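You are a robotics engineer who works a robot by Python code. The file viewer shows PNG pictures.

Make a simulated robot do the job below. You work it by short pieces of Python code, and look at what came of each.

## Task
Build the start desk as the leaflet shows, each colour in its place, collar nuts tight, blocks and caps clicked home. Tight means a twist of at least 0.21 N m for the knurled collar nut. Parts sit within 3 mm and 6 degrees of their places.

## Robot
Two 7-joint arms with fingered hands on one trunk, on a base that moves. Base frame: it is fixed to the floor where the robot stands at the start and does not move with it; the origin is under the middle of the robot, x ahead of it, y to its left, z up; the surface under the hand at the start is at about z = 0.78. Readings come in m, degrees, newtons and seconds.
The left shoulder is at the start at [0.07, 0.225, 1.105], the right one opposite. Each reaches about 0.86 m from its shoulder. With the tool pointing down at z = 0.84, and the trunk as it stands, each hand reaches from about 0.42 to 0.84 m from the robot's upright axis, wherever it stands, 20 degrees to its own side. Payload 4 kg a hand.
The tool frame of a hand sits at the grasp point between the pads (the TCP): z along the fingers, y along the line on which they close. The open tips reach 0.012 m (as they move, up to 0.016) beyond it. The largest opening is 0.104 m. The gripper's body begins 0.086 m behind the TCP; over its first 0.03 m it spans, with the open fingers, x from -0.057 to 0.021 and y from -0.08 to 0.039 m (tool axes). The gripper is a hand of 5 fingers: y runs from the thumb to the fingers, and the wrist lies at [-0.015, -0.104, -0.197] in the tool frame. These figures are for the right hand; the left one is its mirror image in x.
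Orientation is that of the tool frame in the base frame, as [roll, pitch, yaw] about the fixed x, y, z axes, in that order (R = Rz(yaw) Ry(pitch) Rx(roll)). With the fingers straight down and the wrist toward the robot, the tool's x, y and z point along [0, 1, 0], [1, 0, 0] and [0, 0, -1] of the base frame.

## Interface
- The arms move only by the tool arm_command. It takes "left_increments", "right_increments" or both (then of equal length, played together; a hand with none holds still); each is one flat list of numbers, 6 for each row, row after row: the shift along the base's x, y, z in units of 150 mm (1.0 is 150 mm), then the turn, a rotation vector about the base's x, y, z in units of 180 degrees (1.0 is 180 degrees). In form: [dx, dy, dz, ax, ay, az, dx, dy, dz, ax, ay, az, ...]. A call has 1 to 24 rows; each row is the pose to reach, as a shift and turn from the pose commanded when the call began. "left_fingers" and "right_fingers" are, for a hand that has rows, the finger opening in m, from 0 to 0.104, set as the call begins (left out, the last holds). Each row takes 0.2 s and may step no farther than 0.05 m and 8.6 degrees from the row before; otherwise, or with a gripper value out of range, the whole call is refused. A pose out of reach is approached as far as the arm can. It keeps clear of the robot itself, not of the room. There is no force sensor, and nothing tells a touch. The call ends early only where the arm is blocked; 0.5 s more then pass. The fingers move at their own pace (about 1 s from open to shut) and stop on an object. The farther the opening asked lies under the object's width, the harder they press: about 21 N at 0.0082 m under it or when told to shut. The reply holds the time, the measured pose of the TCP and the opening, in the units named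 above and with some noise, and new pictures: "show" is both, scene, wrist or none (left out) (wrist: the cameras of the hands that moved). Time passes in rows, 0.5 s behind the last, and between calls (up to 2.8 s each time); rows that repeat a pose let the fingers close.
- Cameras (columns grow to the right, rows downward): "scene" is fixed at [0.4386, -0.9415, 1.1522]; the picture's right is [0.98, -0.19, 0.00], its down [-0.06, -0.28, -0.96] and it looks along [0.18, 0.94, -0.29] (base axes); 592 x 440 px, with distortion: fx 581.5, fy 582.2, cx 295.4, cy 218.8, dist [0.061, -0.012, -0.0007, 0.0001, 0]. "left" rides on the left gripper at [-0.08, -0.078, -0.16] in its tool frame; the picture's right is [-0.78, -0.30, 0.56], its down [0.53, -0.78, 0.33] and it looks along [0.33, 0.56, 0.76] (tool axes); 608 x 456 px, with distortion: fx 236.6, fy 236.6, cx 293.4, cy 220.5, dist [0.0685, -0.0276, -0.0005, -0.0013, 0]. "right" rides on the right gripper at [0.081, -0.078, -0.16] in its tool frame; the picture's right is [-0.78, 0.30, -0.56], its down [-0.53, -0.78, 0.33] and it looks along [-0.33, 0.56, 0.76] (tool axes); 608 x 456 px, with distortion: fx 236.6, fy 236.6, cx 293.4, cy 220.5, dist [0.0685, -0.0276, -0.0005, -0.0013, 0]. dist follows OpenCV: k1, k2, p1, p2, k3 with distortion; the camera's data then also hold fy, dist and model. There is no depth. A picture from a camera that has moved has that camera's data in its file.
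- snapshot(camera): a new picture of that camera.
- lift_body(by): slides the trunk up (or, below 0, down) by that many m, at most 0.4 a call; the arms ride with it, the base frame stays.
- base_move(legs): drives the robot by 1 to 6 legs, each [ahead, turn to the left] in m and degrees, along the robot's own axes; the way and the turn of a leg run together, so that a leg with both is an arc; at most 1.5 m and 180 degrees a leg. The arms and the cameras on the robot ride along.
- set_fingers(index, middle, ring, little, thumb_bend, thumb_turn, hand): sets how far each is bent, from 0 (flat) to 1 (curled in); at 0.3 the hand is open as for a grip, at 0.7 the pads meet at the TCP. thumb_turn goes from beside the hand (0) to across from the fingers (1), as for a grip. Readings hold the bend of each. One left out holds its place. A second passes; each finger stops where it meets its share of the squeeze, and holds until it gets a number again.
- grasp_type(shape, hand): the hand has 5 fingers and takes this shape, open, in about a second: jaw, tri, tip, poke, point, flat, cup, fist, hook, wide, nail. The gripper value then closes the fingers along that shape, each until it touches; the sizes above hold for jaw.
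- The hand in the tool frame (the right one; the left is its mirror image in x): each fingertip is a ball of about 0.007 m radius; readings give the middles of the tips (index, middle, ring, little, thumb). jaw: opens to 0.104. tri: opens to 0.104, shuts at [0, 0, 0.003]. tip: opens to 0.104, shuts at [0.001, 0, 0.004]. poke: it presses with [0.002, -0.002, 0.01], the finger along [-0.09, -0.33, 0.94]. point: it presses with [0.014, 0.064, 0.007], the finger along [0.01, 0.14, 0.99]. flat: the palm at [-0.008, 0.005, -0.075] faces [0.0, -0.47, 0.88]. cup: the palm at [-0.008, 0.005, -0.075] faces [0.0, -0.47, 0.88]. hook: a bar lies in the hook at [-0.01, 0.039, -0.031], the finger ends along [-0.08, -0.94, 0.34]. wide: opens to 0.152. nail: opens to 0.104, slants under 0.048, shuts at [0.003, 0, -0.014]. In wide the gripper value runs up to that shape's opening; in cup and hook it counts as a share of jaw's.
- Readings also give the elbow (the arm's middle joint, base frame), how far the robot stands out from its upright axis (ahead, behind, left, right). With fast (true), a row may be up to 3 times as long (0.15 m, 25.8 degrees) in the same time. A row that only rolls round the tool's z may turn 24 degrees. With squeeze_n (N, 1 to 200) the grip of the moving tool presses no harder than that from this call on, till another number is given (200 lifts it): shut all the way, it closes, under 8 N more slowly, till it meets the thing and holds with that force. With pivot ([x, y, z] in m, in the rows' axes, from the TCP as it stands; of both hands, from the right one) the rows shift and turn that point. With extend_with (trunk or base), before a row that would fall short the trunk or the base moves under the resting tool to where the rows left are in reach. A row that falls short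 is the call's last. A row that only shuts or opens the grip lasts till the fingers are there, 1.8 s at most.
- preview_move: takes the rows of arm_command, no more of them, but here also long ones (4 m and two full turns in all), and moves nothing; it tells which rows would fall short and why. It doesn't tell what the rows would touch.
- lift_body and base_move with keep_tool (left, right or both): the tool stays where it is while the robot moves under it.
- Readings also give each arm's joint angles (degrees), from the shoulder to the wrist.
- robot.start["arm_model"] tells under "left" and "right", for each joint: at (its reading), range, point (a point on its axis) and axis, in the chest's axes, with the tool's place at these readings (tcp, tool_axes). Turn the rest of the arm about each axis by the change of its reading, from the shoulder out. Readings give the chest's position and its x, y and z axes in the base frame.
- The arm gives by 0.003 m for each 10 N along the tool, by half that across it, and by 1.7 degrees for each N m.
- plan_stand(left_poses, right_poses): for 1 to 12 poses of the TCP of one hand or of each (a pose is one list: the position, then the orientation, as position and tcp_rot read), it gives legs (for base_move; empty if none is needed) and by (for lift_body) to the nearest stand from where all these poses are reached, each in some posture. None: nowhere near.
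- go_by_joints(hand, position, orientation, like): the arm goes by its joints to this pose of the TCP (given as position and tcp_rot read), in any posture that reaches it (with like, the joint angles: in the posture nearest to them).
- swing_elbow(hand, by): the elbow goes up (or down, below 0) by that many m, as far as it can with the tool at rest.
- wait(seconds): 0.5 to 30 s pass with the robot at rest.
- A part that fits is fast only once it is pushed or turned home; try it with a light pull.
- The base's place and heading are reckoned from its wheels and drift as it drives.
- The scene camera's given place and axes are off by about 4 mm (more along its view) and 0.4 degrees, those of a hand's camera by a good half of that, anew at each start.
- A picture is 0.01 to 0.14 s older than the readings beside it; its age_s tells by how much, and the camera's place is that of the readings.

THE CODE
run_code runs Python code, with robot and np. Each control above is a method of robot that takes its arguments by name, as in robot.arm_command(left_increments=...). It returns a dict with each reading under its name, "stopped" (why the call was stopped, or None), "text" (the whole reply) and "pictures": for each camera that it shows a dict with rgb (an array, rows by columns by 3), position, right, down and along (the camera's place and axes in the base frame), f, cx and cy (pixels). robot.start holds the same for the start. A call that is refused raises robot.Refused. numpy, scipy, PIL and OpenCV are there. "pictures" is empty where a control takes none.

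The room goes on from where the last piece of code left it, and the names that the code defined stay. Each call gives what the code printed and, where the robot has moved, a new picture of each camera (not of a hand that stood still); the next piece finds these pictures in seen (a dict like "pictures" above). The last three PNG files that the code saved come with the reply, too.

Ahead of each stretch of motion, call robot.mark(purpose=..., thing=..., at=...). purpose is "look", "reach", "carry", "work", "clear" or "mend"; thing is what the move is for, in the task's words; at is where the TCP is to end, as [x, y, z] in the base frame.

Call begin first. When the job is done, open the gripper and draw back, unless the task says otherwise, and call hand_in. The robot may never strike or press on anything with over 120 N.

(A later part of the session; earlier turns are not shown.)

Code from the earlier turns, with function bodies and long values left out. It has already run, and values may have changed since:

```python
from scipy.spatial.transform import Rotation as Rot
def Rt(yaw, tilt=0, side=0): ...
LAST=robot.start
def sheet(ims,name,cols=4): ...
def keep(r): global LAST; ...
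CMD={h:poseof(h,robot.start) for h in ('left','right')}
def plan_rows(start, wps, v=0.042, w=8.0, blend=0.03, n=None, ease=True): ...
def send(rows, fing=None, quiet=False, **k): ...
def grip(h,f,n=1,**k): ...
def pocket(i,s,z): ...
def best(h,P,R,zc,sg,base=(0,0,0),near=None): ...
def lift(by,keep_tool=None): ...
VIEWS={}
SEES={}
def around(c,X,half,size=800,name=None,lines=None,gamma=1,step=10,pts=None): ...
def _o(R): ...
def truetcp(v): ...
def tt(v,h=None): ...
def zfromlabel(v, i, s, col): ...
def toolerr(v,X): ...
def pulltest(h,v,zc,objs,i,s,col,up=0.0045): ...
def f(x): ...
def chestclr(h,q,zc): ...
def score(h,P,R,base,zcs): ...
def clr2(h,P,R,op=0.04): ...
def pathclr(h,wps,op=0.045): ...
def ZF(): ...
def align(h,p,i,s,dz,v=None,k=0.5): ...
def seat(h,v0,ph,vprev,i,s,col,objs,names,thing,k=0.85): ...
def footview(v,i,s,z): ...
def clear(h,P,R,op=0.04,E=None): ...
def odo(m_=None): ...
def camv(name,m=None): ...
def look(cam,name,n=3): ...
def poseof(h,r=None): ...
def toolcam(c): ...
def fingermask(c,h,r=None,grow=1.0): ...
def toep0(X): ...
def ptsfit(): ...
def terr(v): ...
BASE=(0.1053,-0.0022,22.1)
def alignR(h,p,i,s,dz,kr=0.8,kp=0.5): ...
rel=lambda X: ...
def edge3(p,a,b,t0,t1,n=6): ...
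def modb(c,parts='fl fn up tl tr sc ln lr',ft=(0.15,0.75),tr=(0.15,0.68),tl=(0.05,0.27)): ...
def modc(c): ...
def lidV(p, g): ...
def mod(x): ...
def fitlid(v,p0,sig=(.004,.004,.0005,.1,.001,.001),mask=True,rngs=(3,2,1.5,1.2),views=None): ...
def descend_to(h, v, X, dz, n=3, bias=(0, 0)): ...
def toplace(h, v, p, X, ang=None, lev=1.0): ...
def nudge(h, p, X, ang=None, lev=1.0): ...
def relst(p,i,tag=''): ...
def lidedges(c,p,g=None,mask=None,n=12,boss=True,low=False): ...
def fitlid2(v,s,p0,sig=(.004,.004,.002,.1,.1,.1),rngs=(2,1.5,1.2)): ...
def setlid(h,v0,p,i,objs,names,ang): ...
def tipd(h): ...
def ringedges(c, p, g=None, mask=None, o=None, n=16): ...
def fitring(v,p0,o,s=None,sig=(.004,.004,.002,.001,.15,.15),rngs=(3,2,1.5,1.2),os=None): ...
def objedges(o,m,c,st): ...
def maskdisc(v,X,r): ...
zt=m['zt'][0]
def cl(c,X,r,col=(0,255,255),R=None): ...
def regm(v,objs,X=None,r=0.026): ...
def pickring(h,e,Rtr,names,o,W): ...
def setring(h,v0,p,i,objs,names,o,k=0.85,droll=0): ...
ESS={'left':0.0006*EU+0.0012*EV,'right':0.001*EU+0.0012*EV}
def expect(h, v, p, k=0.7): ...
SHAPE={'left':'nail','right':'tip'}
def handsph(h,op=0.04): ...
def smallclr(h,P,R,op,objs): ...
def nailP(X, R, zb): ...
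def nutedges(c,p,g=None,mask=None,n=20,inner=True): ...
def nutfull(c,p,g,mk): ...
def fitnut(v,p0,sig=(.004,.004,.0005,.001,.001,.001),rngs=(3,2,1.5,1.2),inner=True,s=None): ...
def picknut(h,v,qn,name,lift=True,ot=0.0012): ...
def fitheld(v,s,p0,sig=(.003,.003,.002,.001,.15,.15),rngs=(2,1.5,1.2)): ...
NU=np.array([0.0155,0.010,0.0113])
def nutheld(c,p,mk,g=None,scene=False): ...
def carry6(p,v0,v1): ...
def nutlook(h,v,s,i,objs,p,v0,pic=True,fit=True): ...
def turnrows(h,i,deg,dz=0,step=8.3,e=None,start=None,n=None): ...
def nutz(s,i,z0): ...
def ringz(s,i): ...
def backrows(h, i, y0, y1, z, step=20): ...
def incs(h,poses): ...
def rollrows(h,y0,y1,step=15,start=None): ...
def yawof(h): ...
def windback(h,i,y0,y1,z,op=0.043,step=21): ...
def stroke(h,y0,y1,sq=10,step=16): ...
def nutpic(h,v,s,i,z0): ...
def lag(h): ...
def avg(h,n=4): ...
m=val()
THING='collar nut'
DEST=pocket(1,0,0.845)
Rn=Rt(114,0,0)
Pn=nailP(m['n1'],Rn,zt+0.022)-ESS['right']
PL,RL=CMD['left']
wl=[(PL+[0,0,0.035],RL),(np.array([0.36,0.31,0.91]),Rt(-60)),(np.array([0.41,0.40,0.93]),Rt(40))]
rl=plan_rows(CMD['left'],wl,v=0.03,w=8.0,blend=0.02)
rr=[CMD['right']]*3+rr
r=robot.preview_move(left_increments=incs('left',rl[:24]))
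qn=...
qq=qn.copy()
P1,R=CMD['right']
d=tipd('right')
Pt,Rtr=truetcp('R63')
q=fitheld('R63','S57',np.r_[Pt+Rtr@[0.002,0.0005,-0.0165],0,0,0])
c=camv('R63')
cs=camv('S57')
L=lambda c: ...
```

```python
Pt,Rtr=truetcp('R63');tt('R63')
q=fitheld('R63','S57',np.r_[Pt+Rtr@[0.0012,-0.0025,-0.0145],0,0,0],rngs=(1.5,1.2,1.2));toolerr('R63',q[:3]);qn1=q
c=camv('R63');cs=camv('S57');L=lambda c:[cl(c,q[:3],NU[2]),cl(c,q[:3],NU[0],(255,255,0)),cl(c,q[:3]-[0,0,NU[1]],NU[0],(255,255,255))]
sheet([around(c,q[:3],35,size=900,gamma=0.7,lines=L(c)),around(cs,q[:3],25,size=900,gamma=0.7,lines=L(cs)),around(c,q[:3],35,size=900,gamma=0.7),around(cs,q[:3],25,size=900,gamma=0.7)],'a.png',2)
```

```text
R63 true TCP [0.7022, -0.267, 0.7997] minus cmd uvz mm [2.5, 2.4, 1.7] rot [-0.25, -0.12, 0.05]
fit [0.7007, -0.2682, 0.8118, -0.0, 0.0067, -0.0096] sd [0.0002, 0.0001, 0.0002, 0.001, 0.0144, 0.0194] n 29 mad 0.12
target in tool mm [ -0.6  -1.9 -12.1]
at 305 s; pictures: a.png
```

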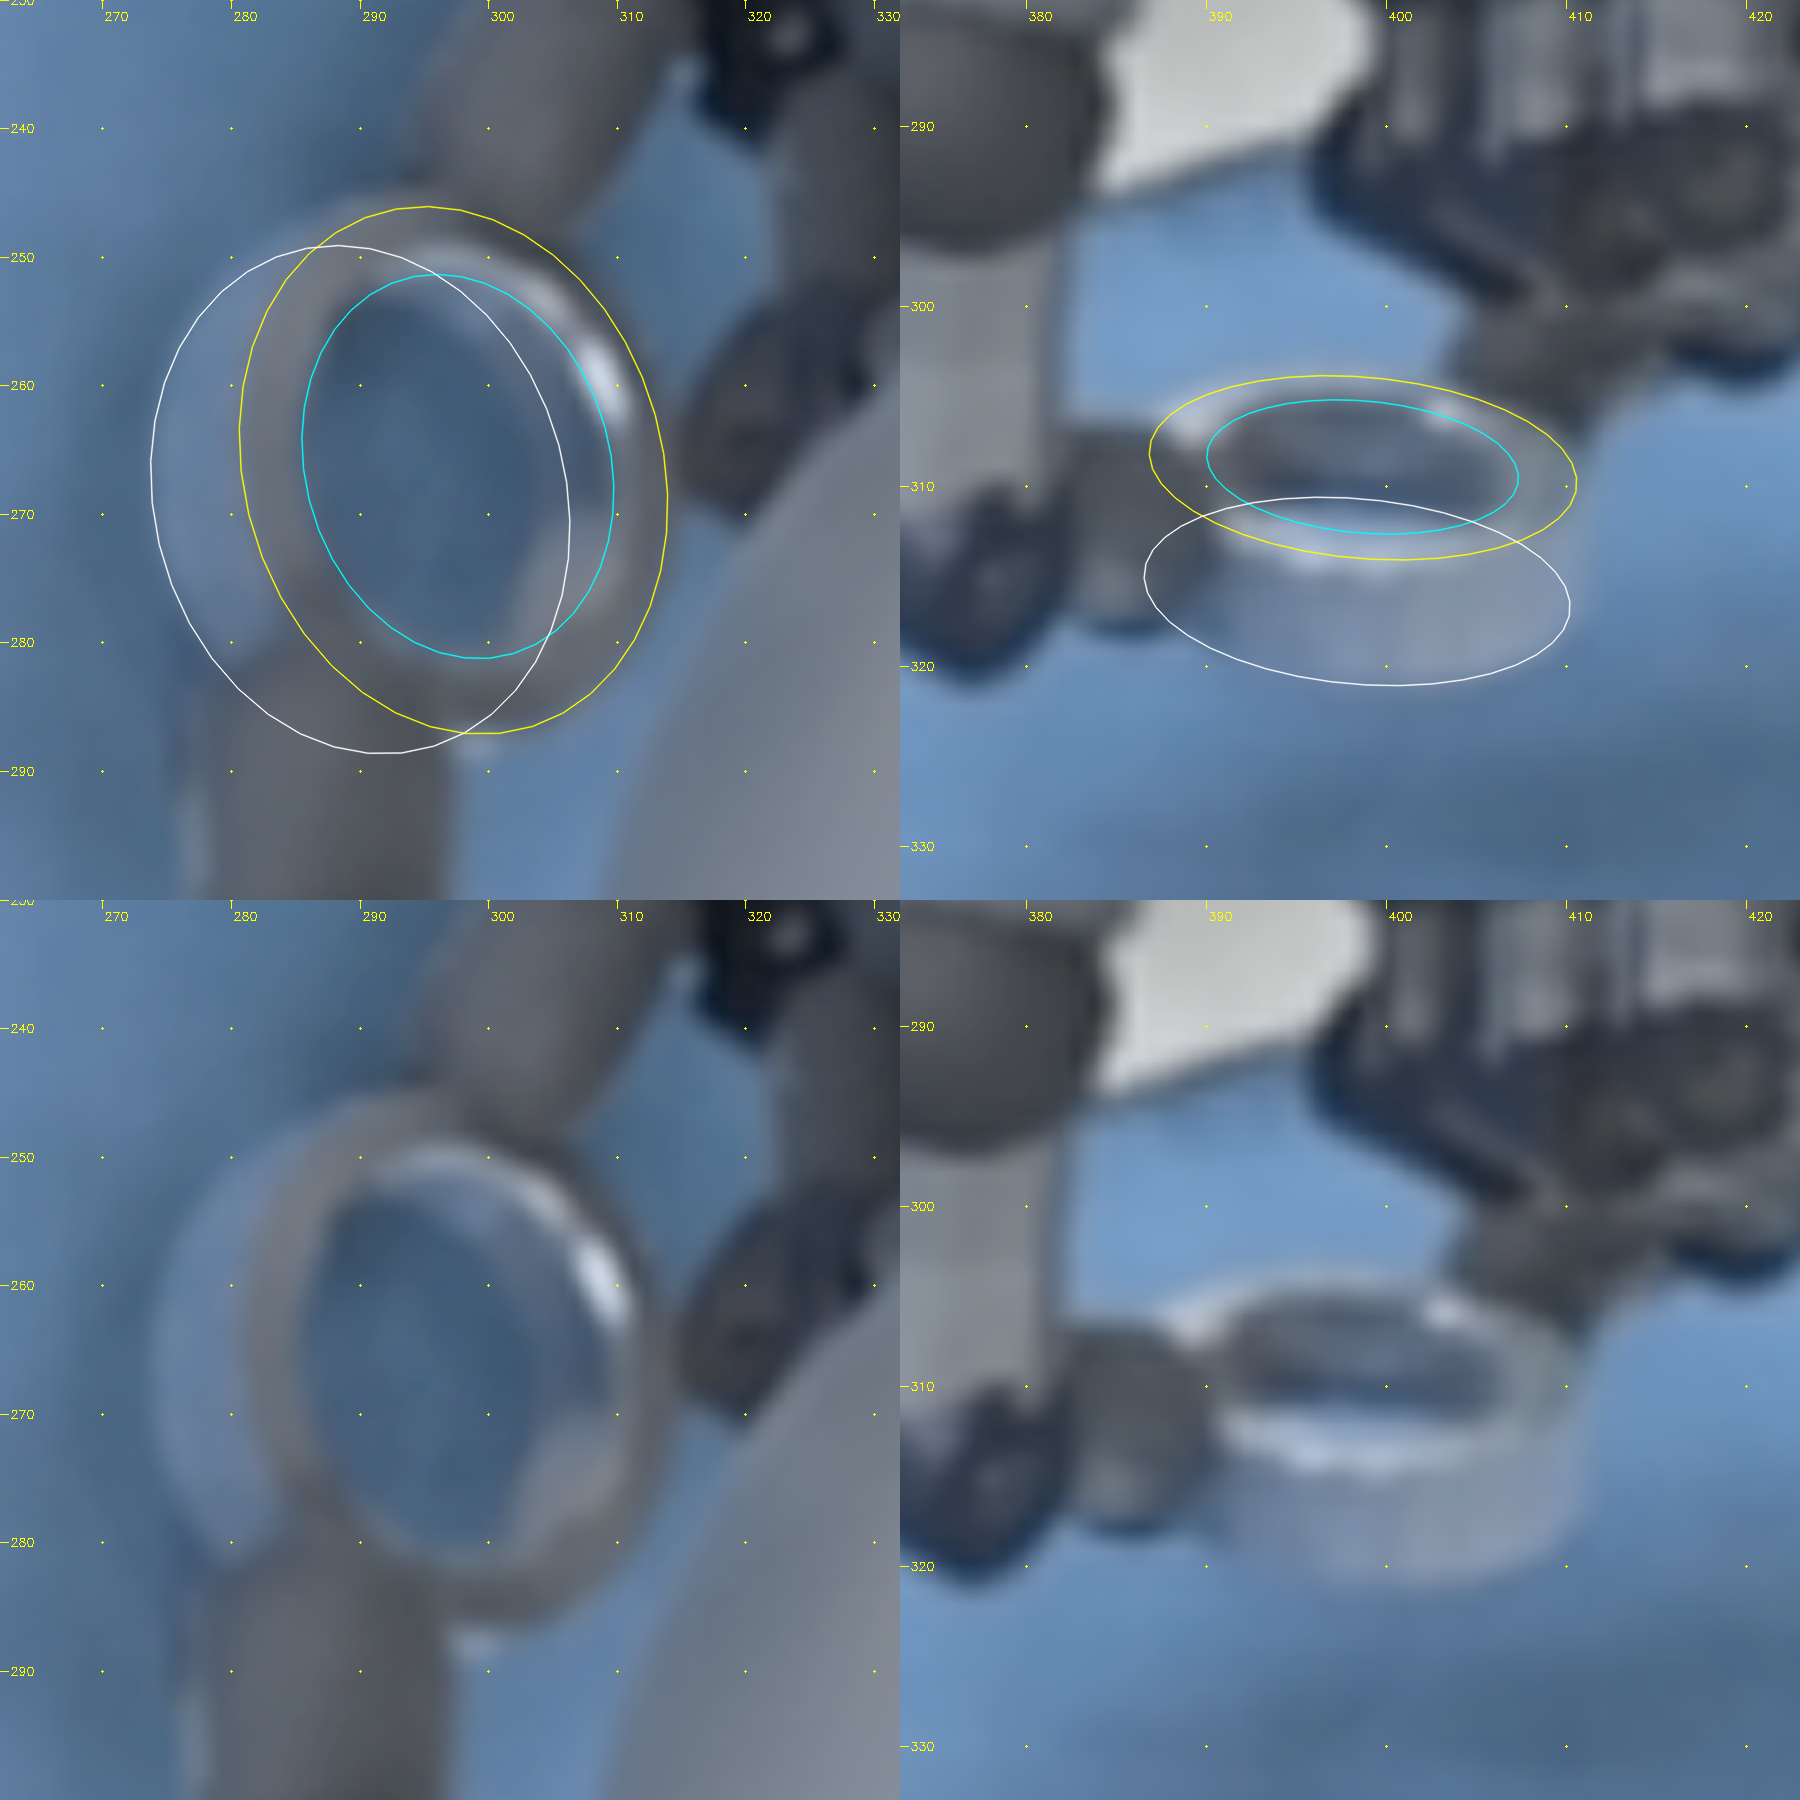

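```python
def track(h,rows,zc,q0=None,every=2):
    q=np.array(LAST[h+'_joint angles']) if q0 is None else q0;out=[]
    for P,R in rows[::every]+[rows[-1]]:
        b=best(h,P,R,zc,-1,BASE,near=q)
        if b is None: out.append(None);continue
        q=b[0];cc=clear(h,P,R,0.03,b[1]);out.append((np.round(q).astype(int).tolist(),round(chestclr(h,q,zc),3),cc['leaf'][0],cc['belt'][0]))
    for o in out: print(o)
k1=pocket(1,0,0.858)-ESS['right'];Rh=Rt(285);Ph=k1-Rh@[0.0012,-0.002,0]
st=(CMD['right'][0]+[0,0,0.065],CMD['right'][1])
wp=[(np.array([0.56,-0.18,0.885]),Rt(160)),(np.array([0.42,0.04,0.885]),Rt(240)),(Ph+[0,0,0.015],Rt(278)),(Ph,Rh)]
rows=plan_rows(st,wp,v=0.04,w=8.0,blend=0.025);print(len(rows))
track('right',rows,1.36)
```

```text
23
([25, 76, -69, 91, 40, -14, 41], np.float64(0.329), 0.082, 0.114)
([23, 79, -69, 98, 56, -11, 15], np.float64(0.282), 0.079, 0.166)
([27, 80, -76, 104, 78, -10, -18], np.float64(0.245), 0.114, 0.226)
([14, 78, -60, 108, 88, -19, -41], np.float64(0.218), 0.134, 0.282)
([16, 72, -60, 110, 88, -30, -51], np.float64(0.203), 0.141, 0.33)
([20, 65, -61, 110, 86, -41, -59], np.float64(0.19), 0.151, 0.344)
([24, 56, -62, 110, 83, -53, -65], np.float64(0.179), 0.164, 0.365)
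([27, 46, -63, 107, 80, -65, -71], np.float64(0.174), 0.173, 0.388)
([34, 37, -72, 103, 81, -71, -77], np.float64(0.18), 0.174, 0.395)
([45, 28, -84, 96, 86, -73, -85], np.float64(0.182), 0.166, 0.386)
([46, 17, -86, 88, 86, -81, -95], np.float64(0.175), 0.157, 0.399)
([50, 11, -93, 81, 89, -82, -105], np.float64(0.181), 0.147, 0.411)
([50, 11, -93, 81, 89, -82, -105], np.float64(0.181), 0.147, 0.411)
at 305 s; pictures: none, as the robot has not moved
```

```python
robot.mark(purpose='carry',thing=THING,at=Ph.tolist())
lift(0.065)
wp=[(np.array([0.55,-0.18,0.882]),Rt(135)),(np.array([0.43,0.0,0.885]),Rt(215)),(Ph+[0,0,0.018],Rt(277)),(Ph,Rh)]
rows=plan_rows(CMD['right'],wp,v=0.04,w=8.0,blend=0.025);print(len(rows))
track('right',rows,1.36)
r=robot.preview_move(right_increments=incs('right',rows[:24]));print(r['text'])
```

```text
left t=306.2 P [0.411543190773264, 0.40117704219301276, 0.9944999999999999] rpy [180.0, 0.1, 40.8] err mm [1.5, 1.2, -0.5] deg [-0.1, 0.1, 0.2] open 0.043 q [64, 72, -90, 108, 103, -41, -50] chest 1.360
right t=306.2 P [0.7019554476107144, -0.2670248816882185, 0.8635999999999999] rpy [-180.0, 0.1, 114.7] err mm [1.3, 3.0, 0.6] deg [-0.1, -0.0, 0.1] open 0.026 q [41, 76, -88, 89, 28, -14, 60] chest 1.360
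25
([25, 76, -70, 92, 31, -16, 52], np.float64(0.323), 0.082, 0.119)
([3, 77, -49, 105, 23, -19, 50], np.float64(0.251), 0.091, 0.19)
([13, 80, -67, 115, 5, -21, 63], np.float64(0.186), 0.134, 0.263)
([3, 76, -54, 117, 31, -20, 24], np.float64(0.166), 0.148, 0.307)
([20, 74, -71, 117, 49, -20, -2], np.float64(0.155), 0.151, 0.348)
([18, 68, -65, 117, 66, -30, -29], np.float64(0.147), 0.158, 0.379)
([19, 60, -62, 116, 72, -42, -45], np.float64(0.143), 0.168, 0.387)
([21, 51, -61, 113, 73, -54, -57], np.float64(0.141), 0.181, 0.4)
([29, 44, -68, 109, 77, -62, -66], np.float64(0.154), 0.184, 0.401)
([35, 35, -73, 103, 80, -70, -76], np.float64(0.174), 0.177, 0.397)
([45, 27, -85, 96, 86, -72, -84], np.float64(0.179), 0.168, 0.386)
([47, 17, -86, 88, 86, -81, -95], np.float64(0.175), 0.158, 0.399)
([50, 11, -93, 81, 89, -82, -105], np.float64(0.181), 0.147, 0.411)
([50, 11, -93, 81, 89, -82, -105], np.float64(0.181), 0.147, 0.411)
every row is in reach
right fingertips at the last pose, as now bent (base frame): [[0.364, 0.122, 0.881], [0.382, 0.137, 0.924], [0.382, 0.153, 0.931], [0.381, 0.165, 0.936], [0.405, 0.13, 0.881]]
at 306 s; pictures: scene, right, left
```

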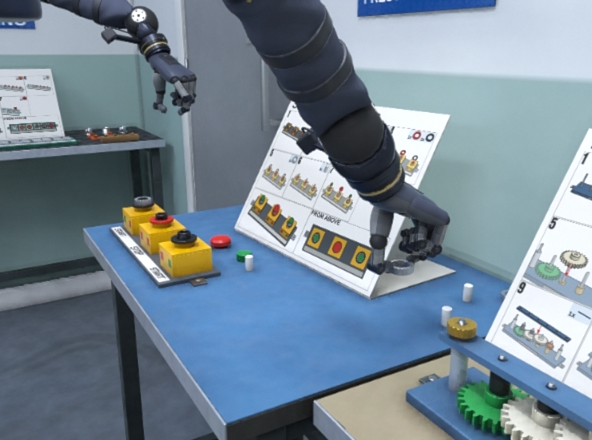

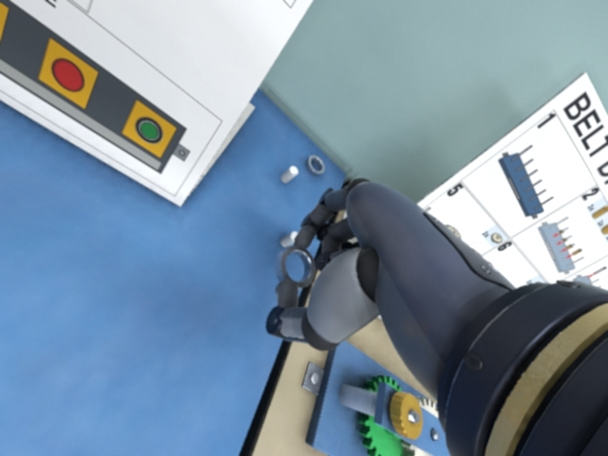

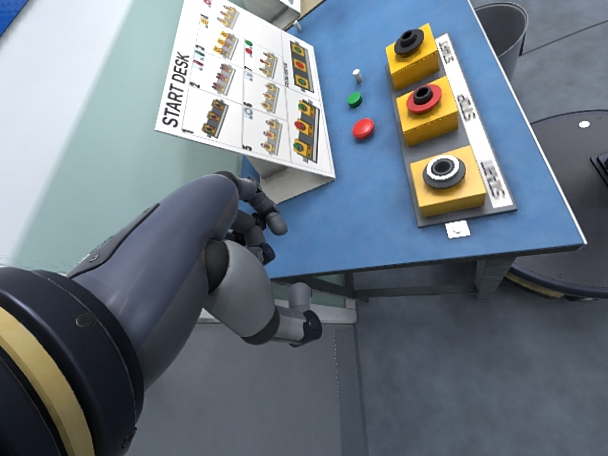

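```python
wp=[(np.array([0.57,-0.19,0.882]),Rt(135,-13)),(np.array([0.44,-0.01,0.888]),Rt(208,-7)),(Ph+[0,0,0.018],Rt(277)),(Ph,Rh)]
rows=plan_rows(CMD['right'],wp,v=0.04,w=8.2,blend=0.025,n=24)
st=[CMD['right']]+rows;print(max(np.degrees(Rot.from_matrix(b[1]@a[1].T).magnitude()) for a,b in zip(st[:-1],st[1:])),max(np.linalg.norm(b[0]-a[0]) for a,b in zip(st[:-1],st[1:])))
track('right',rows,1.36,every=4)
send({'right':rows});tipd('right')
p63=qn1.copy();Pt,Rtr=truetcp('R63');c=camv('R63');ray=(p63[:3]-c['position']);p63[:3]-=ray/np.linalg.norm(ray)*0.002
q=nutlook('right','R64','S58',1,'T0 T1 T2 W',p63,'R63')
```

```text
7.924242756619076 0.03863472804245918
([28, 76, -71, 92, 38, -17, 45], np.float64(0.325), 0.08, 0.118)
([12, 74, -54, 113, 46, -37, 20], np.float64(0.202), 0.116, 0.254)
([21, 67, -64, 117, 56, -41, -10], np.float64(0.149), 0.14, 0.356)
([31, 55, -74, 117, 63, -50, -36], np.float64(0.124), 0.17, 0.406)
([34, 38, -73, 107, 74, -68, -64], np.float64(0.153), 0.182, 0.4)
([46, 22, -86, 92, 85, -77, -88], np.float64(0.176), 0.165, 0.39)
([50, 11, -93, 81, 89, -82, -105], np.float64(0.181), 0.147, 0.411)
right t=311.5 P [0.3809136862014719, 0.12506618864015698, 0.8578999999999999] rpy [-180.0, 0.1, -74.1] err mm [0.7, 3.7, -0.1] deg [0.1, 0.0, 0.3] open 0.026 q [63, 8, -112, 81, 105, -68, -106] chest 1.359
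tips [ 0.0019  0.0188 -0.0135] [ 0.0024 -0.0231 -0.0135] apart 0.0419
R64 jit [1.4, -0.6, 0.4, 1.5, 3.2, -0.6] {'T0': 0.23, 'T1': 0.15, 'T2': 0.38, 'W': 0.17}
R64 true TCP [0.3804, 0.1271, 0.8588] minus cmd uvz mm [2.0, 5.4, 0.8] rot [0.19, 0.03, 0.22]
pred u 1.7 v 5.0 z 0.8725 yaw -18.7 pitch -0.5 roll 0.4
fit [0.3829, 0.1275, 0.872, -0.0, -0.0017, -0.0029] sd [0.0003, 0.0002, 0.0004, 0.001, 0.017, 0.021] n 27 mad 0.11
fit u 1.6 v 5.0 z 0.8720 yaw -18.7 pitch -0.1 roll -0.2
target in tool mm [  0.3  -2.5 -13.2]
at 311 s; pictures: scene, right, a.png
```

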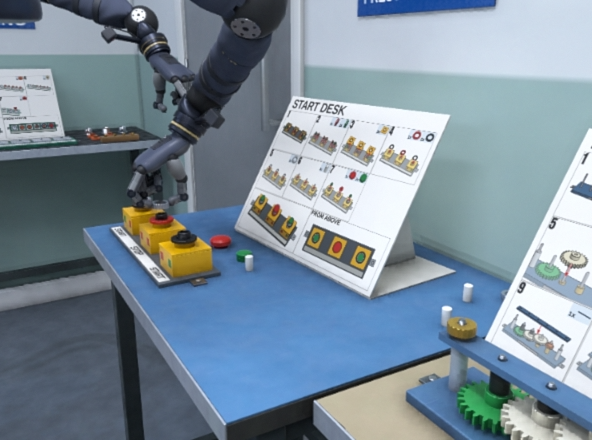

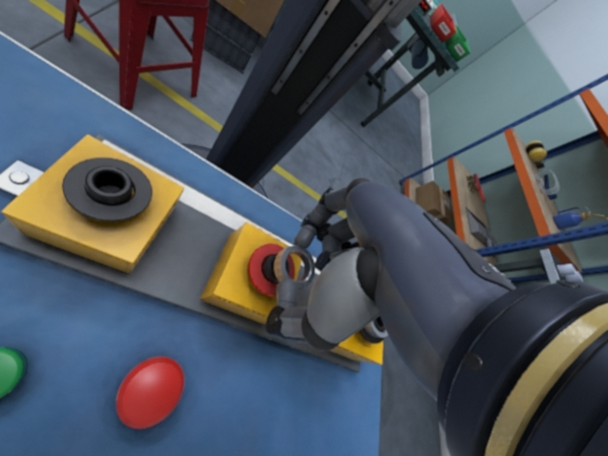

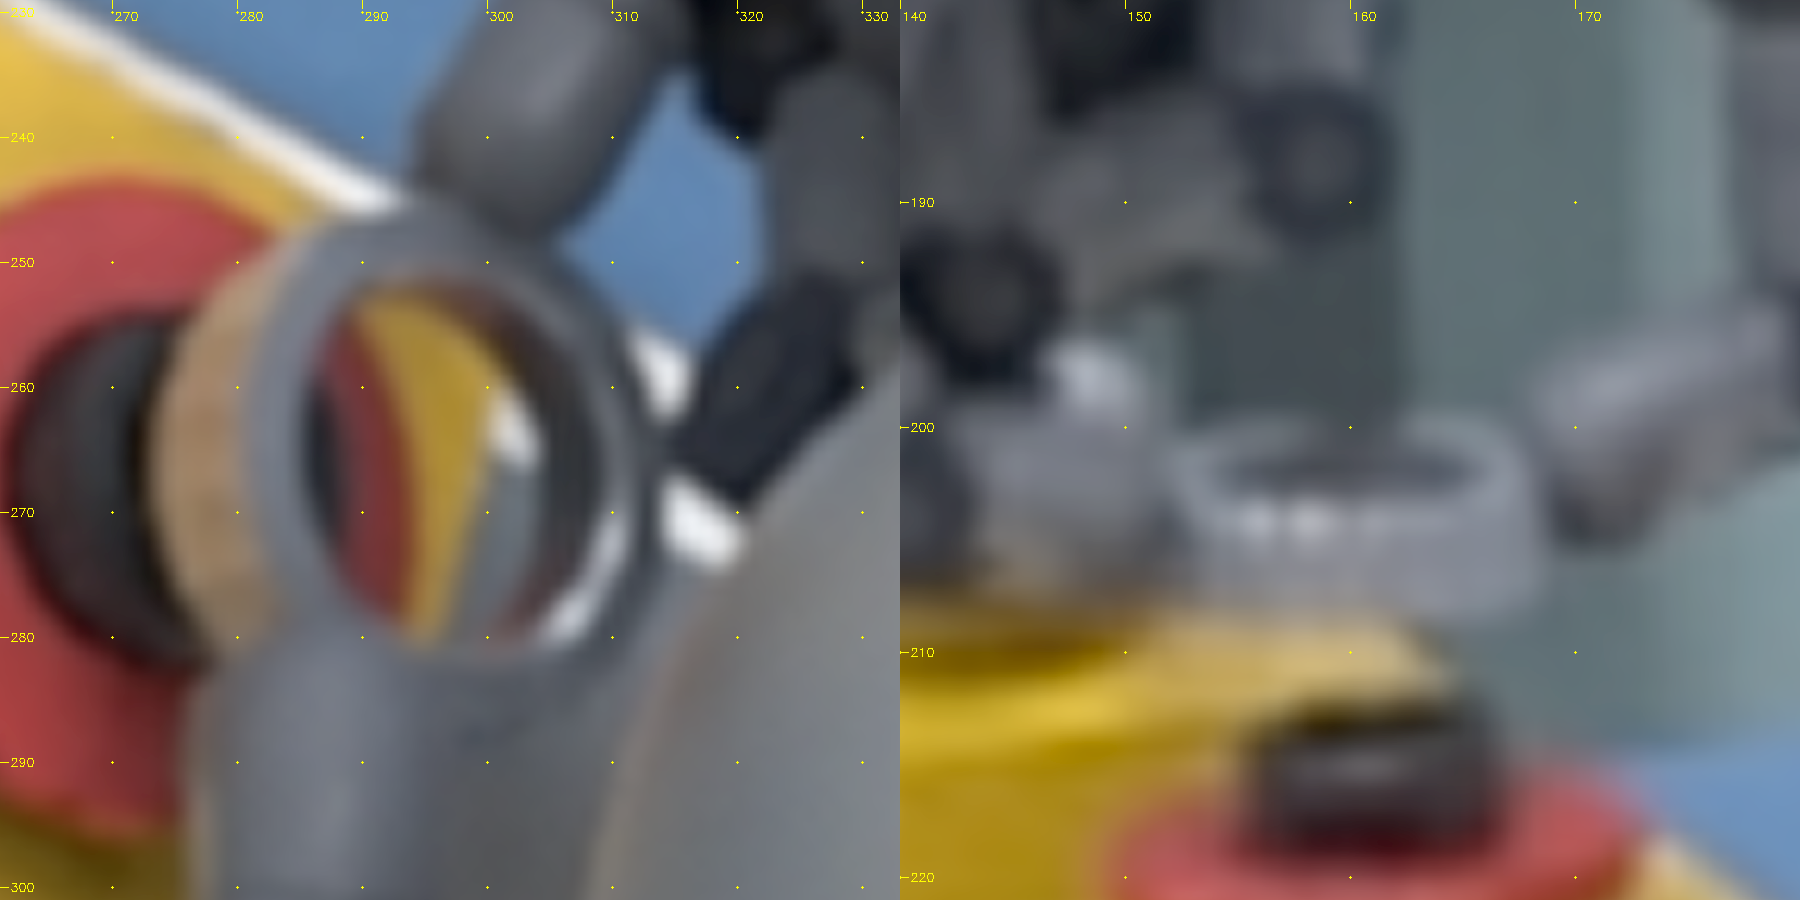

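```python
q1=q
P,R=nudge('right',expect('right','R64',q1,0.35),pocket(1,0,0.8640),lev=0.0)
send({'right':[((P+CMD['right'][0])/2+[0,0,0.001],R),(P,R)]})
q2=nutlook('right','R65','S59',1,'T0 T1 T2 W',q1,'R64')
```

```text
right t=312.2 P [0.38177313376313027, 0.12095749664771469, 0.8501999999999998] rpy [-179.8, 0.0, -74.4] err mm [1.6, 3.4, 0.2] deg [0.1, -0.2, 0.0] open 0.026 q [63, 9, -112, 81, 105, -68, -107] chest 1.359
R65 jit [0.8, -1.2, 1.1, 2.8, 1.7, 0.7] {'T0': 0.21, 'T1': 0.17, 'T2': 0.39, 'W': 0.2}
R65 true TCP [0.3806, 0.1216, 0.8518] minus cmd uvz mm [1.7, 3.7, 1.8] rot [0.14, 0.03, 0.13]
pred u 0.1 v -0.2 z 0.8650 yaw -18.7 pitch -0.1 roll -0.2
fit [0.3828, 0.1222, 0.8645, -0.0, -0.0059, -0.0028] sd [0.0002, 0.0001, 0.0003, 0.001, 0.0152, 0.0213] n 33 mad 0.10
fit u -0.2 v 0.1 z 0.8645 yaw -18.7 pitch -0.3 roll -0.2
target in tool mm [  0.   -2.2 -12.7]
at 312 s; pictures: scene, right, a.png
```

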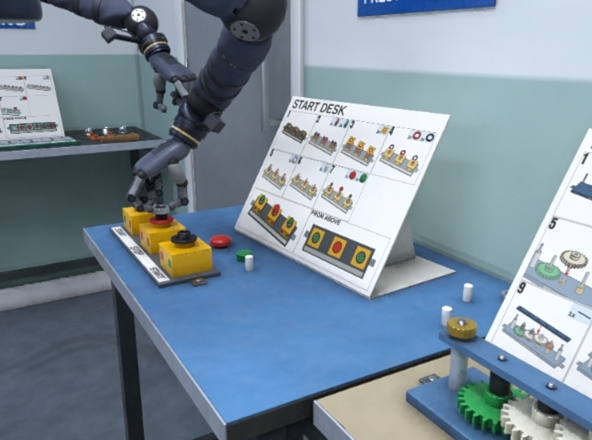

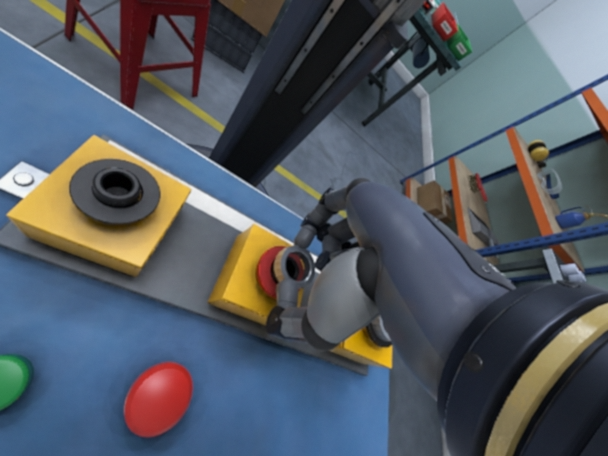

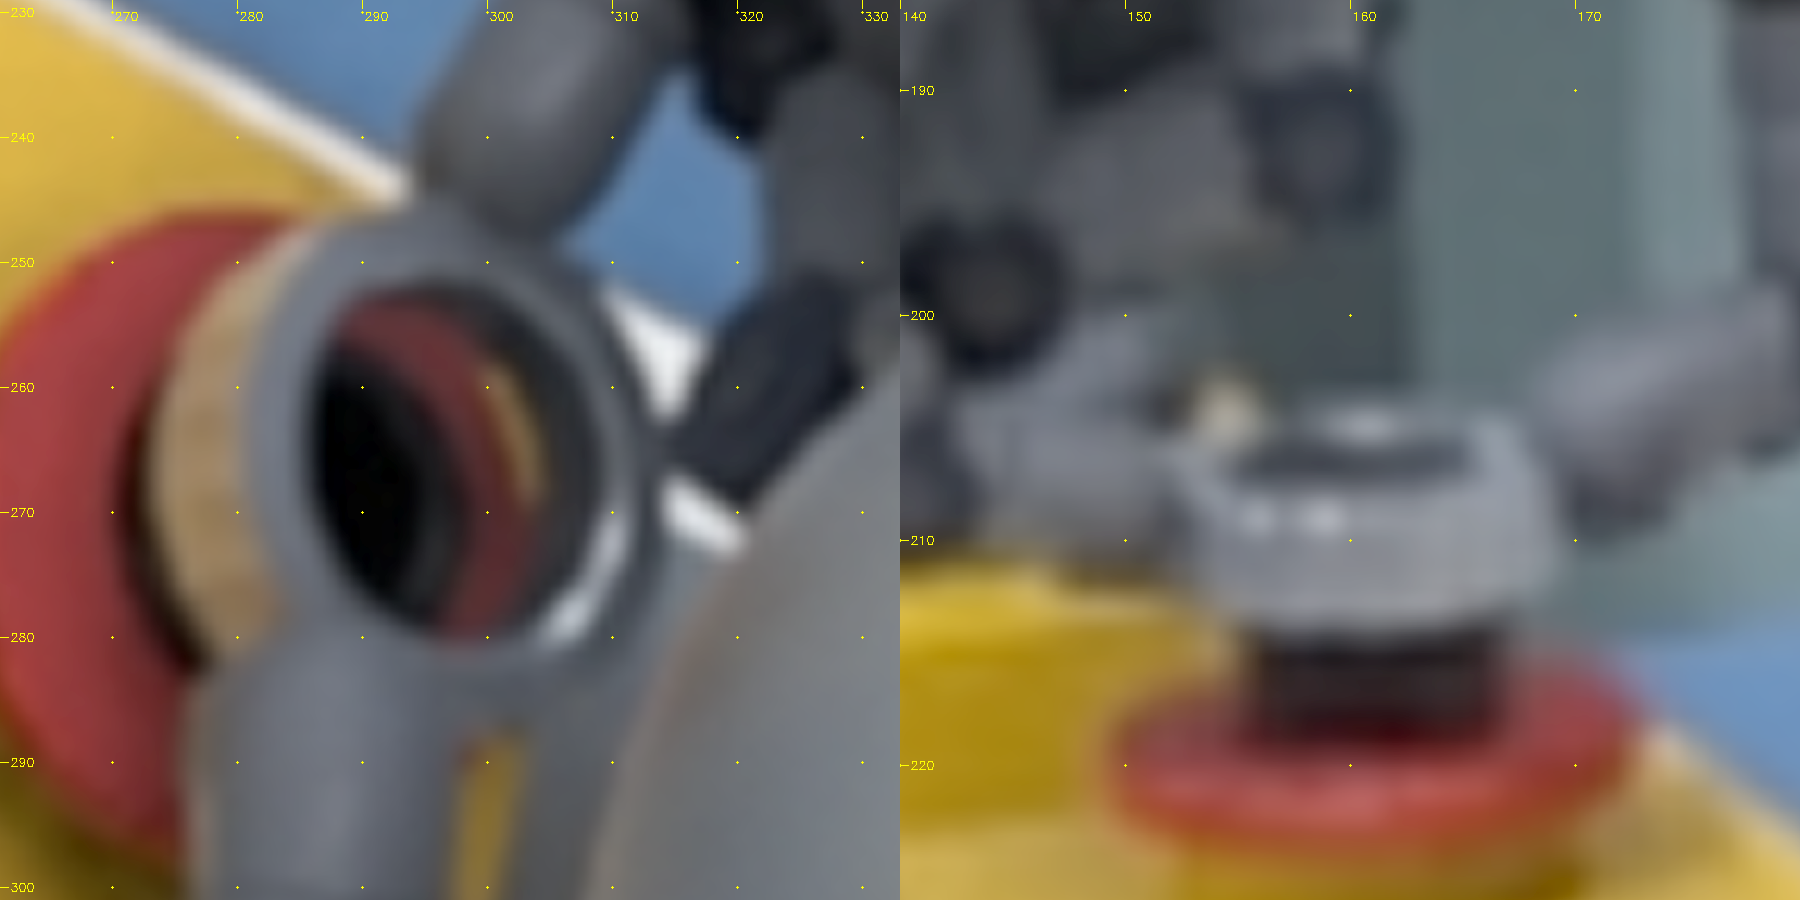

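```python
P,R=CMD['right'];P=P+np.array([0.0001,-0.0002,0])
send({'right':[(P-[0,0,d],R) for d in (0.004,0.0075,0.0098)]});tipd('right')
q3=nutlook('right','R66','S60',1,'T0 T1 T2 W',q2,'R65')
```

```text
right t=313.1 P [0.38277308495351087, 0.12094761652340145, 0.8425999999999999] rpy [-179.8, 0.0, -74.4] err mm [2.5, 3.6, 2.4] deg [0.1, -0.2, 0.0] open 0.0261 q [62, 8, -113, 79, 105, -67, -108] chest 1.361
tips [ 0.0019  0.0188 -0.0135] [ 0.0021 -0.0236 -0.015 ] apart 0.0424
R66 jit [0.7, -0.6, 1.1, 1.1, 1.7, 0.1] {'T0': 0.33, 'T1': 0.2, 'T2': 0.32, 'W': 0.3}
R66 true TCP [0.3816, 0.122, 0.8437] minus cmd uvz mm [2.7, 4.0, 3.4] rot [0.11, 0.04, 0.12]
pred u 0.8 v 0.1 z 0.8564 yaw -18.7 pitch -0.3 roll -0.2
fit [0.3837, 0.122, 0.8562, -0.0, -0.0356, 0.0293] sd [0.0002, 0.0001, 0.0003, 0.001, 0.0151, 0.0211] n 35 mad 0.13
fit u 0.6 v -0.4 z 0.8562 yaw -18.7 pitch -2.0 roll 1.7
target in tool mm [  0.5  -2.  -12.5]
at 313 s; pictures: scene, right, a.png
```

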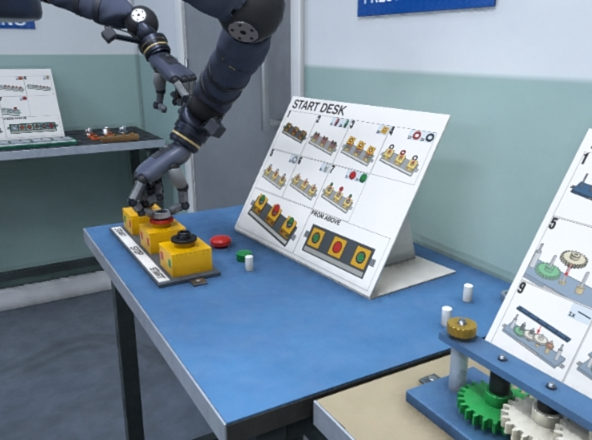

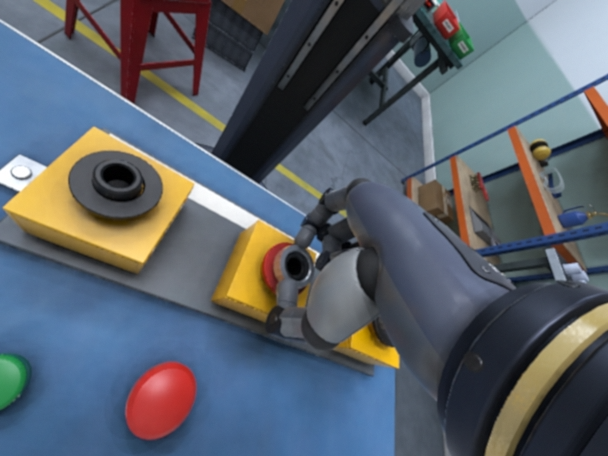

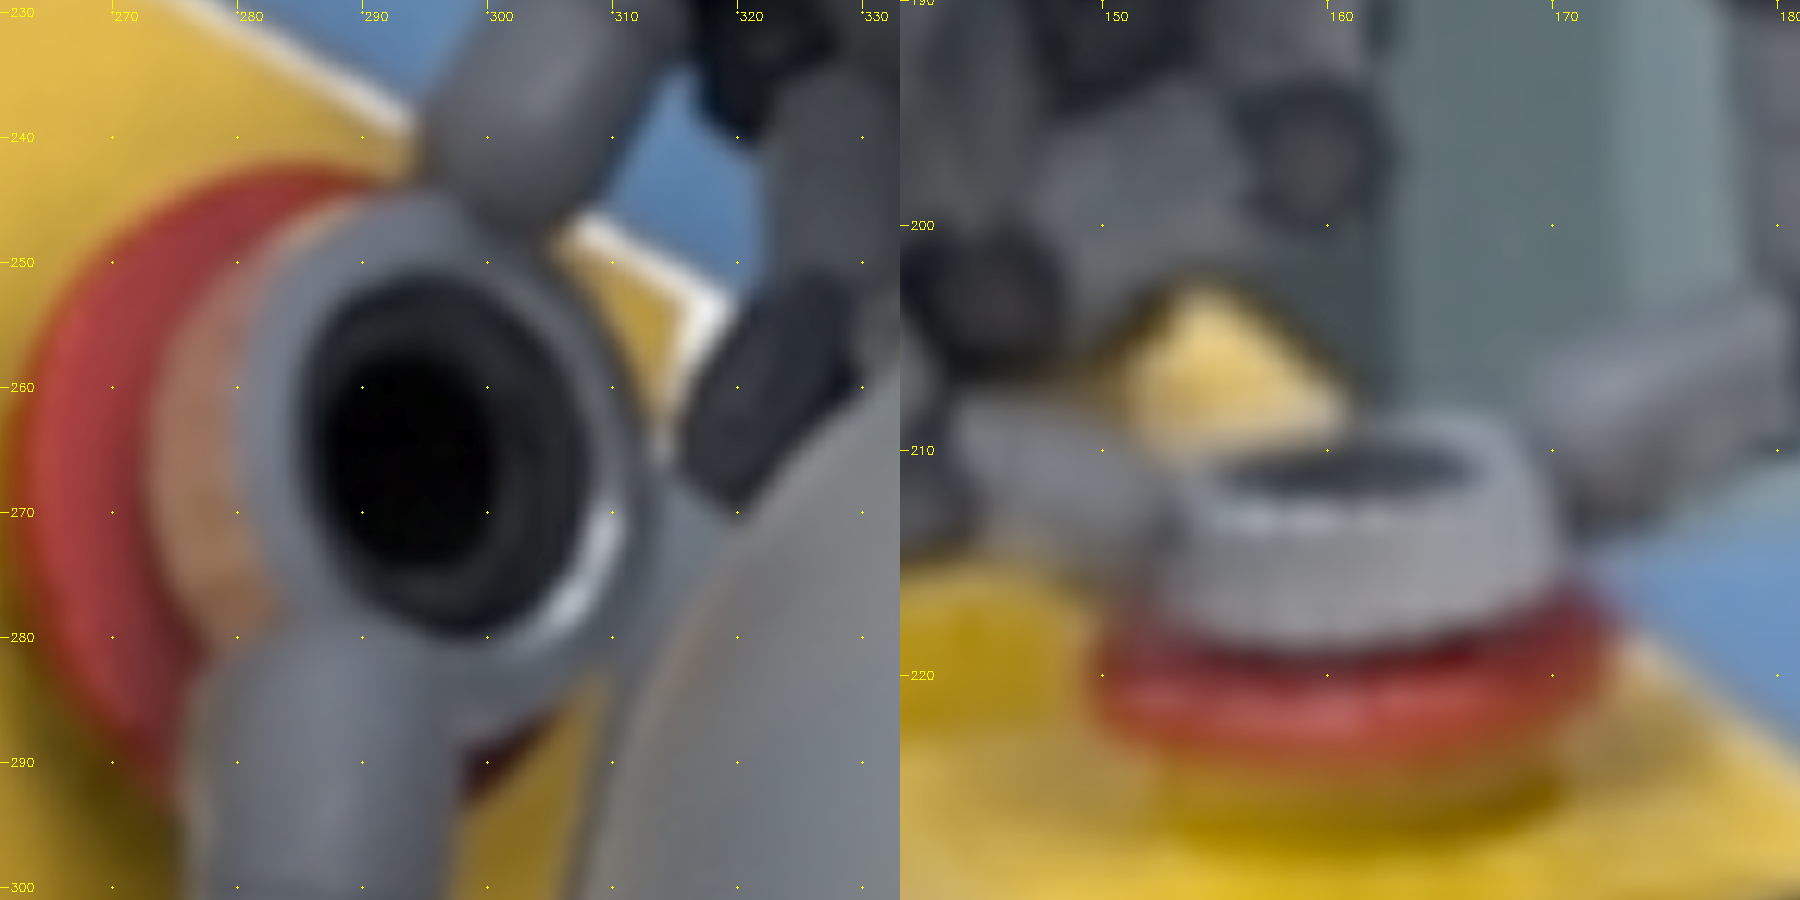

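```python
def firstturn(h,i,y1,v,dz=-0.0012,nb=7):
    P,R=CMD[h];y0=yawof(h)%360 if h=='right' else yawof(h)
    A=pocket(i,0,P[2]-0.0004)-ESS[h];Pt,Rtr=truetcp(v)
    off=Rtr.T@(Pt-pocket(i,0,Pt[2]))*0.5          # the TCP's place from the stem's axis, in the tool's axes
    rows=[]
    for j in range(1,nb+1):
        t=j/nb;y=y0-8.2*(j-0.4);Rj=Rt(y);Pj=(1-t)*P+t*(A+[0,0,dz]+Rj@[off[0],off[1],0]*(1-t))
        rows.append((Pj,Rj))
    A=rows[-1][0];n=int(np.ceil((y-y1)/14+0.5));w=np.ones(n);w[0]=0.8;w[-1]=0.55
    return rows+[(A.copy(),Rt(y+(y1-y)*t)) for t in np.cumsum(w)/w.sum()]
rows=firstturn('right',1,88,'R66');print(len(rows),[ (r_[0]*1e3).round(1).tolist() for r_ in rows[:7]])
r=robot.preview_move(right_increments=incs('right',rows));print(r['text'][:200])
if 'fall short' not in r['text']:
    robot.mark(purpose='work',thing=THING,at=rows[-1][0].tolist())
    send({'right':rows},{'right':0.0},squeeze_n=7);lag('right')
    look('right','R67',3);regm('R67','T0 T1 W',pocket(1,0,0.852),0.022);tt('R67');look('scene','S61',6);print('nut z %.5f'%nutz('S61',1,0.855));toolerr('R67',pocket(1,0,0.855))
    k=pocket(1,0,0.85)
    sheet([around(camv('S61'),k,22,size=900,gamma=0.7),around(camv('R67'),k,40,size=900,gamma=0.7)],'a.png',2)
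```

```text
18 [[380.5, 117.8, 840.0], [380.8, 118.3, 839.8], [381.0, 118.8, 839.5], [381.4, 119.3, 839.3], [381.7, 119.8, 839.1], [382.1, 120.3, 838.9], [382.4, 120.7, 838.6]]
every row is in reach
right fingertips at the last pose, as now bent (base frame): [[0.403, 0.128, 0.853], [0.382, 0.118, 0.896], [0.379, 0.102, 0.903], [0.376, 0.09, 0.908], [0.361, 0.13, 0.855]]
right t=317.1 P [0.3836898372361859, 0.12263864143516656, 0.8415999999999999] rpy [-179.9, -0.4, 88.6] err mm [1.2, 1.9, 3.0] deg [0.4, 0.1, 0.0] open 0.026 q [-2, 6, -64, 102, -36, -93, 86] chest 1.358
   lag 0.03 deg; tips x 0.0029 0.0009 apart 0.0432 [0.71, 1.0, 1.0, 1.0, 0.5, 1.0]
R67 jit [-0.0, 0.9, -1.6, -1.7, -1.3, -2.7] {'T0': 0.58, 'T1': 0.23, 'W': 0.39}
R67 true TCP [0.3839, 0.1226, 0.8418] minus cmd uvz mm [2.0, 1.3, 3.2] rot [0.15, 0.3, 0.08]
nut z 0.85510
target in tool mm [ -0.4  -1.  -13.2]
at 317 s; pictures: scene, right, a.png
```

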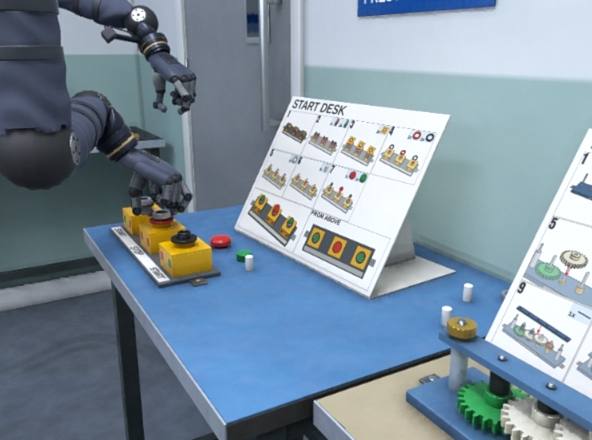

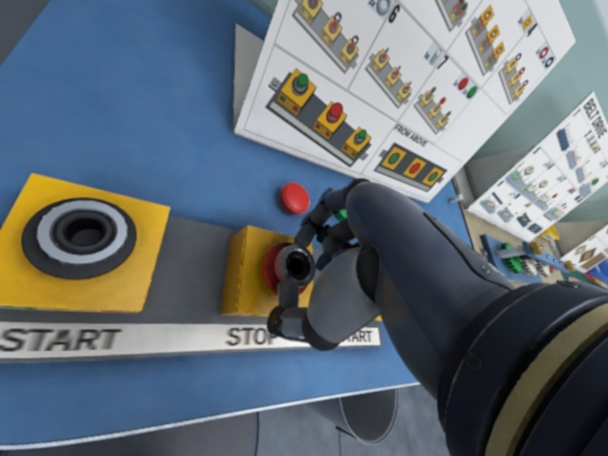

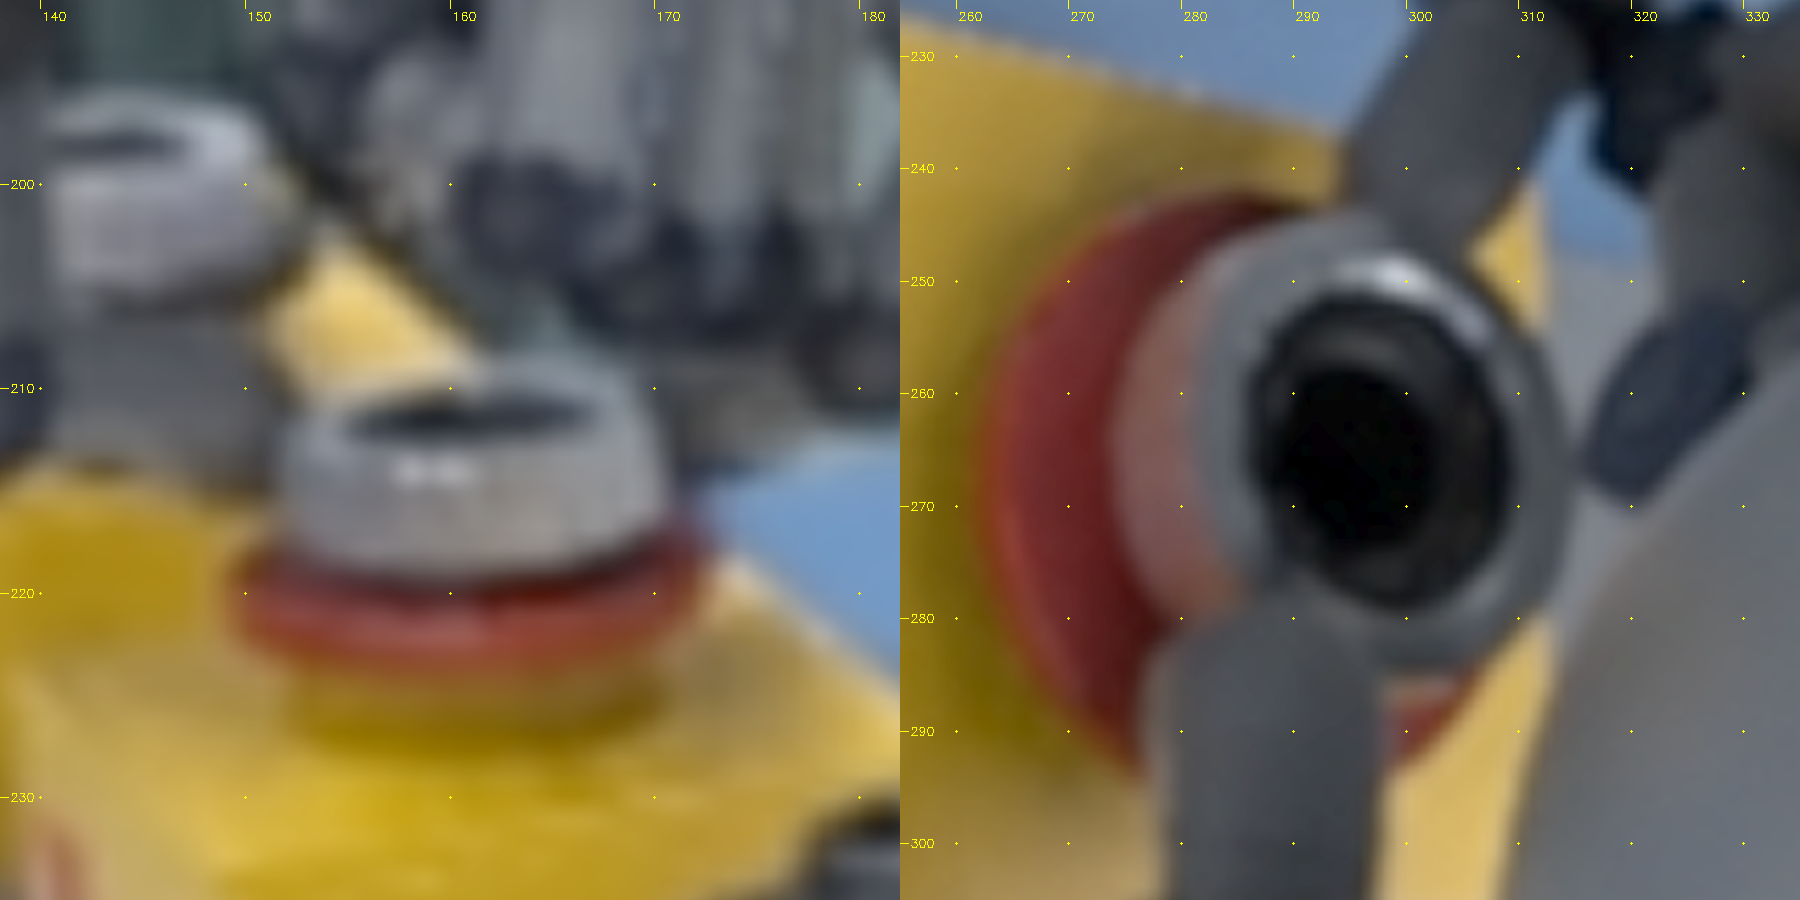

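```python
A=pocket(1,0,0.8362)-ESS['right']
rows=[(A,Rt(88))]+rollrows('right',88,340,21,start=(A,None))
r=robot.preview_move(right_increments=incs('right',rows));print(r['text'][:200])
if 'fall short' not in r['text']:
    windback('right',1,88,340,0.8362)
    r=robot.preview_move(right_increments=incs('right',rollrows('right',340,86,16)));print(r['text'][:100])
    if 'fall short' not in r['text']:
        stroke('right',340,86);lag('right')
        look('scene','S62',6);print('nut z %.5f'%nutz('S62',1,0.854))
        windback('right',1,86,340,0.8358)
        stroke('right',340,86);lag('right')
        nutpic('right','R68','S63',1,0.853)
```

```text
every row is in reach
right fingertips at the last pose, as now bent (base frame): [[0.38, 0.107, 0.85], [0.376, 0.132, 0.895], [0.362, 0.139, 0.903], [0.351, 0.145, 0.907], [0.394, 0.148, 0.852]]
right t=320.5 P [0.3824017568378669, 0.12385142702523047, 0.8380999999999998] rpy [179.7, 0.3, -19.4] err mm [-0.0, 3.1, 1.9] deg [-0.2, 0.4, 0.0] open 0.0434 q [57, -5, -112, 72, 86, -94, -143] chest 1.358
every row is in reach
right fingertips at the last pose, as now bent (base frame): [[0.413, 0.127, 0
right t=322.0 P [0.38409574578692607, 0.12323466009966962, 0.8382999999999999] rpy [180.0, 0.2, -19.6] err mm [1.7, 2.5, 2.1] deg [0.1, 0.2, -0.2] open 0.0317 q [57, -5, -112, 72, 86, -94, -143] chest 1.358
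tips [ 0.0026  0.023  -0.0136] [ 0.002  -0.0216 -0.0147] apart 0.0446
right t=326.1 P [0.38307307031062504, 0.1209446524861075, 0.8352999999999999] rpy [-179.9, -0.5, 86.3] err mm [0.6, 0.2, -0.9] deg [0.5, 0.1, -0.3] open 0.0276 q [-14, -2, -51, 100, -48, -83, 77] chest 1.358
tips [ 0.0019  0.0204 -0.0146] [ 0.0008 -0.0216 -0.0157] apart 0.0420
   lag -0.27 deg; tips x 0.0019 0.0008 apart 0.0420 [0.71, 1.0, 1.0, 1.0, 0.5, 1.0]
nut z 0.85431
right t=330.2 P [0.3842184651918845, 0.12553355982511366, 0.8359999999999999] rpy [-179.9, 0.0, -19.3] err mm [1.8, 4.8, 0.2] deg [0.1, -0.0, 0.1] open 0.0431 q [54, -4, -107, 71, 80, -97, -144] chest 1.360
right t=332.1 P [0.3837184895966942, 0.12553849988727026, 0.8358999999999999] rpy [-179.9, -0.3, -19.6] err mm [1.3, 4.8, 0.1] deg [-0.0, -0.3, -0.2] open 0.0314 q [54, -4, -107, 71, 80, -97, -144] chest 1.359
tips [ 0.0015  0.0237 -0.014 ] [ 0.0014 -0.0213 -0.0158] apart 0.0450
right t=336.0 P [0.3836641489129715, 0.12003876834017703, 0.8349999999999999] rpy [179.7, -0.6, 86.5] err mm [1.2, -0.7, -0.8] deg [0.6, -0.3, -0.1] open 0.0272 q [-14, -2, -51, 100, -48, -83, 77] chest 1.359
tips [ 0.0033  0.0214 -0.0145] [ 0.0026 -0.0214 -0.0147] apart 0.0428
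   lag -0.07 deg; tips x 0.0033 0.0026 apart 0.0428 [0.71, 1.0, 1.0, 1.0, 0.5, 1.0]
nut z 0.85401
at 336 s; pictures: scene, right, a.png
```

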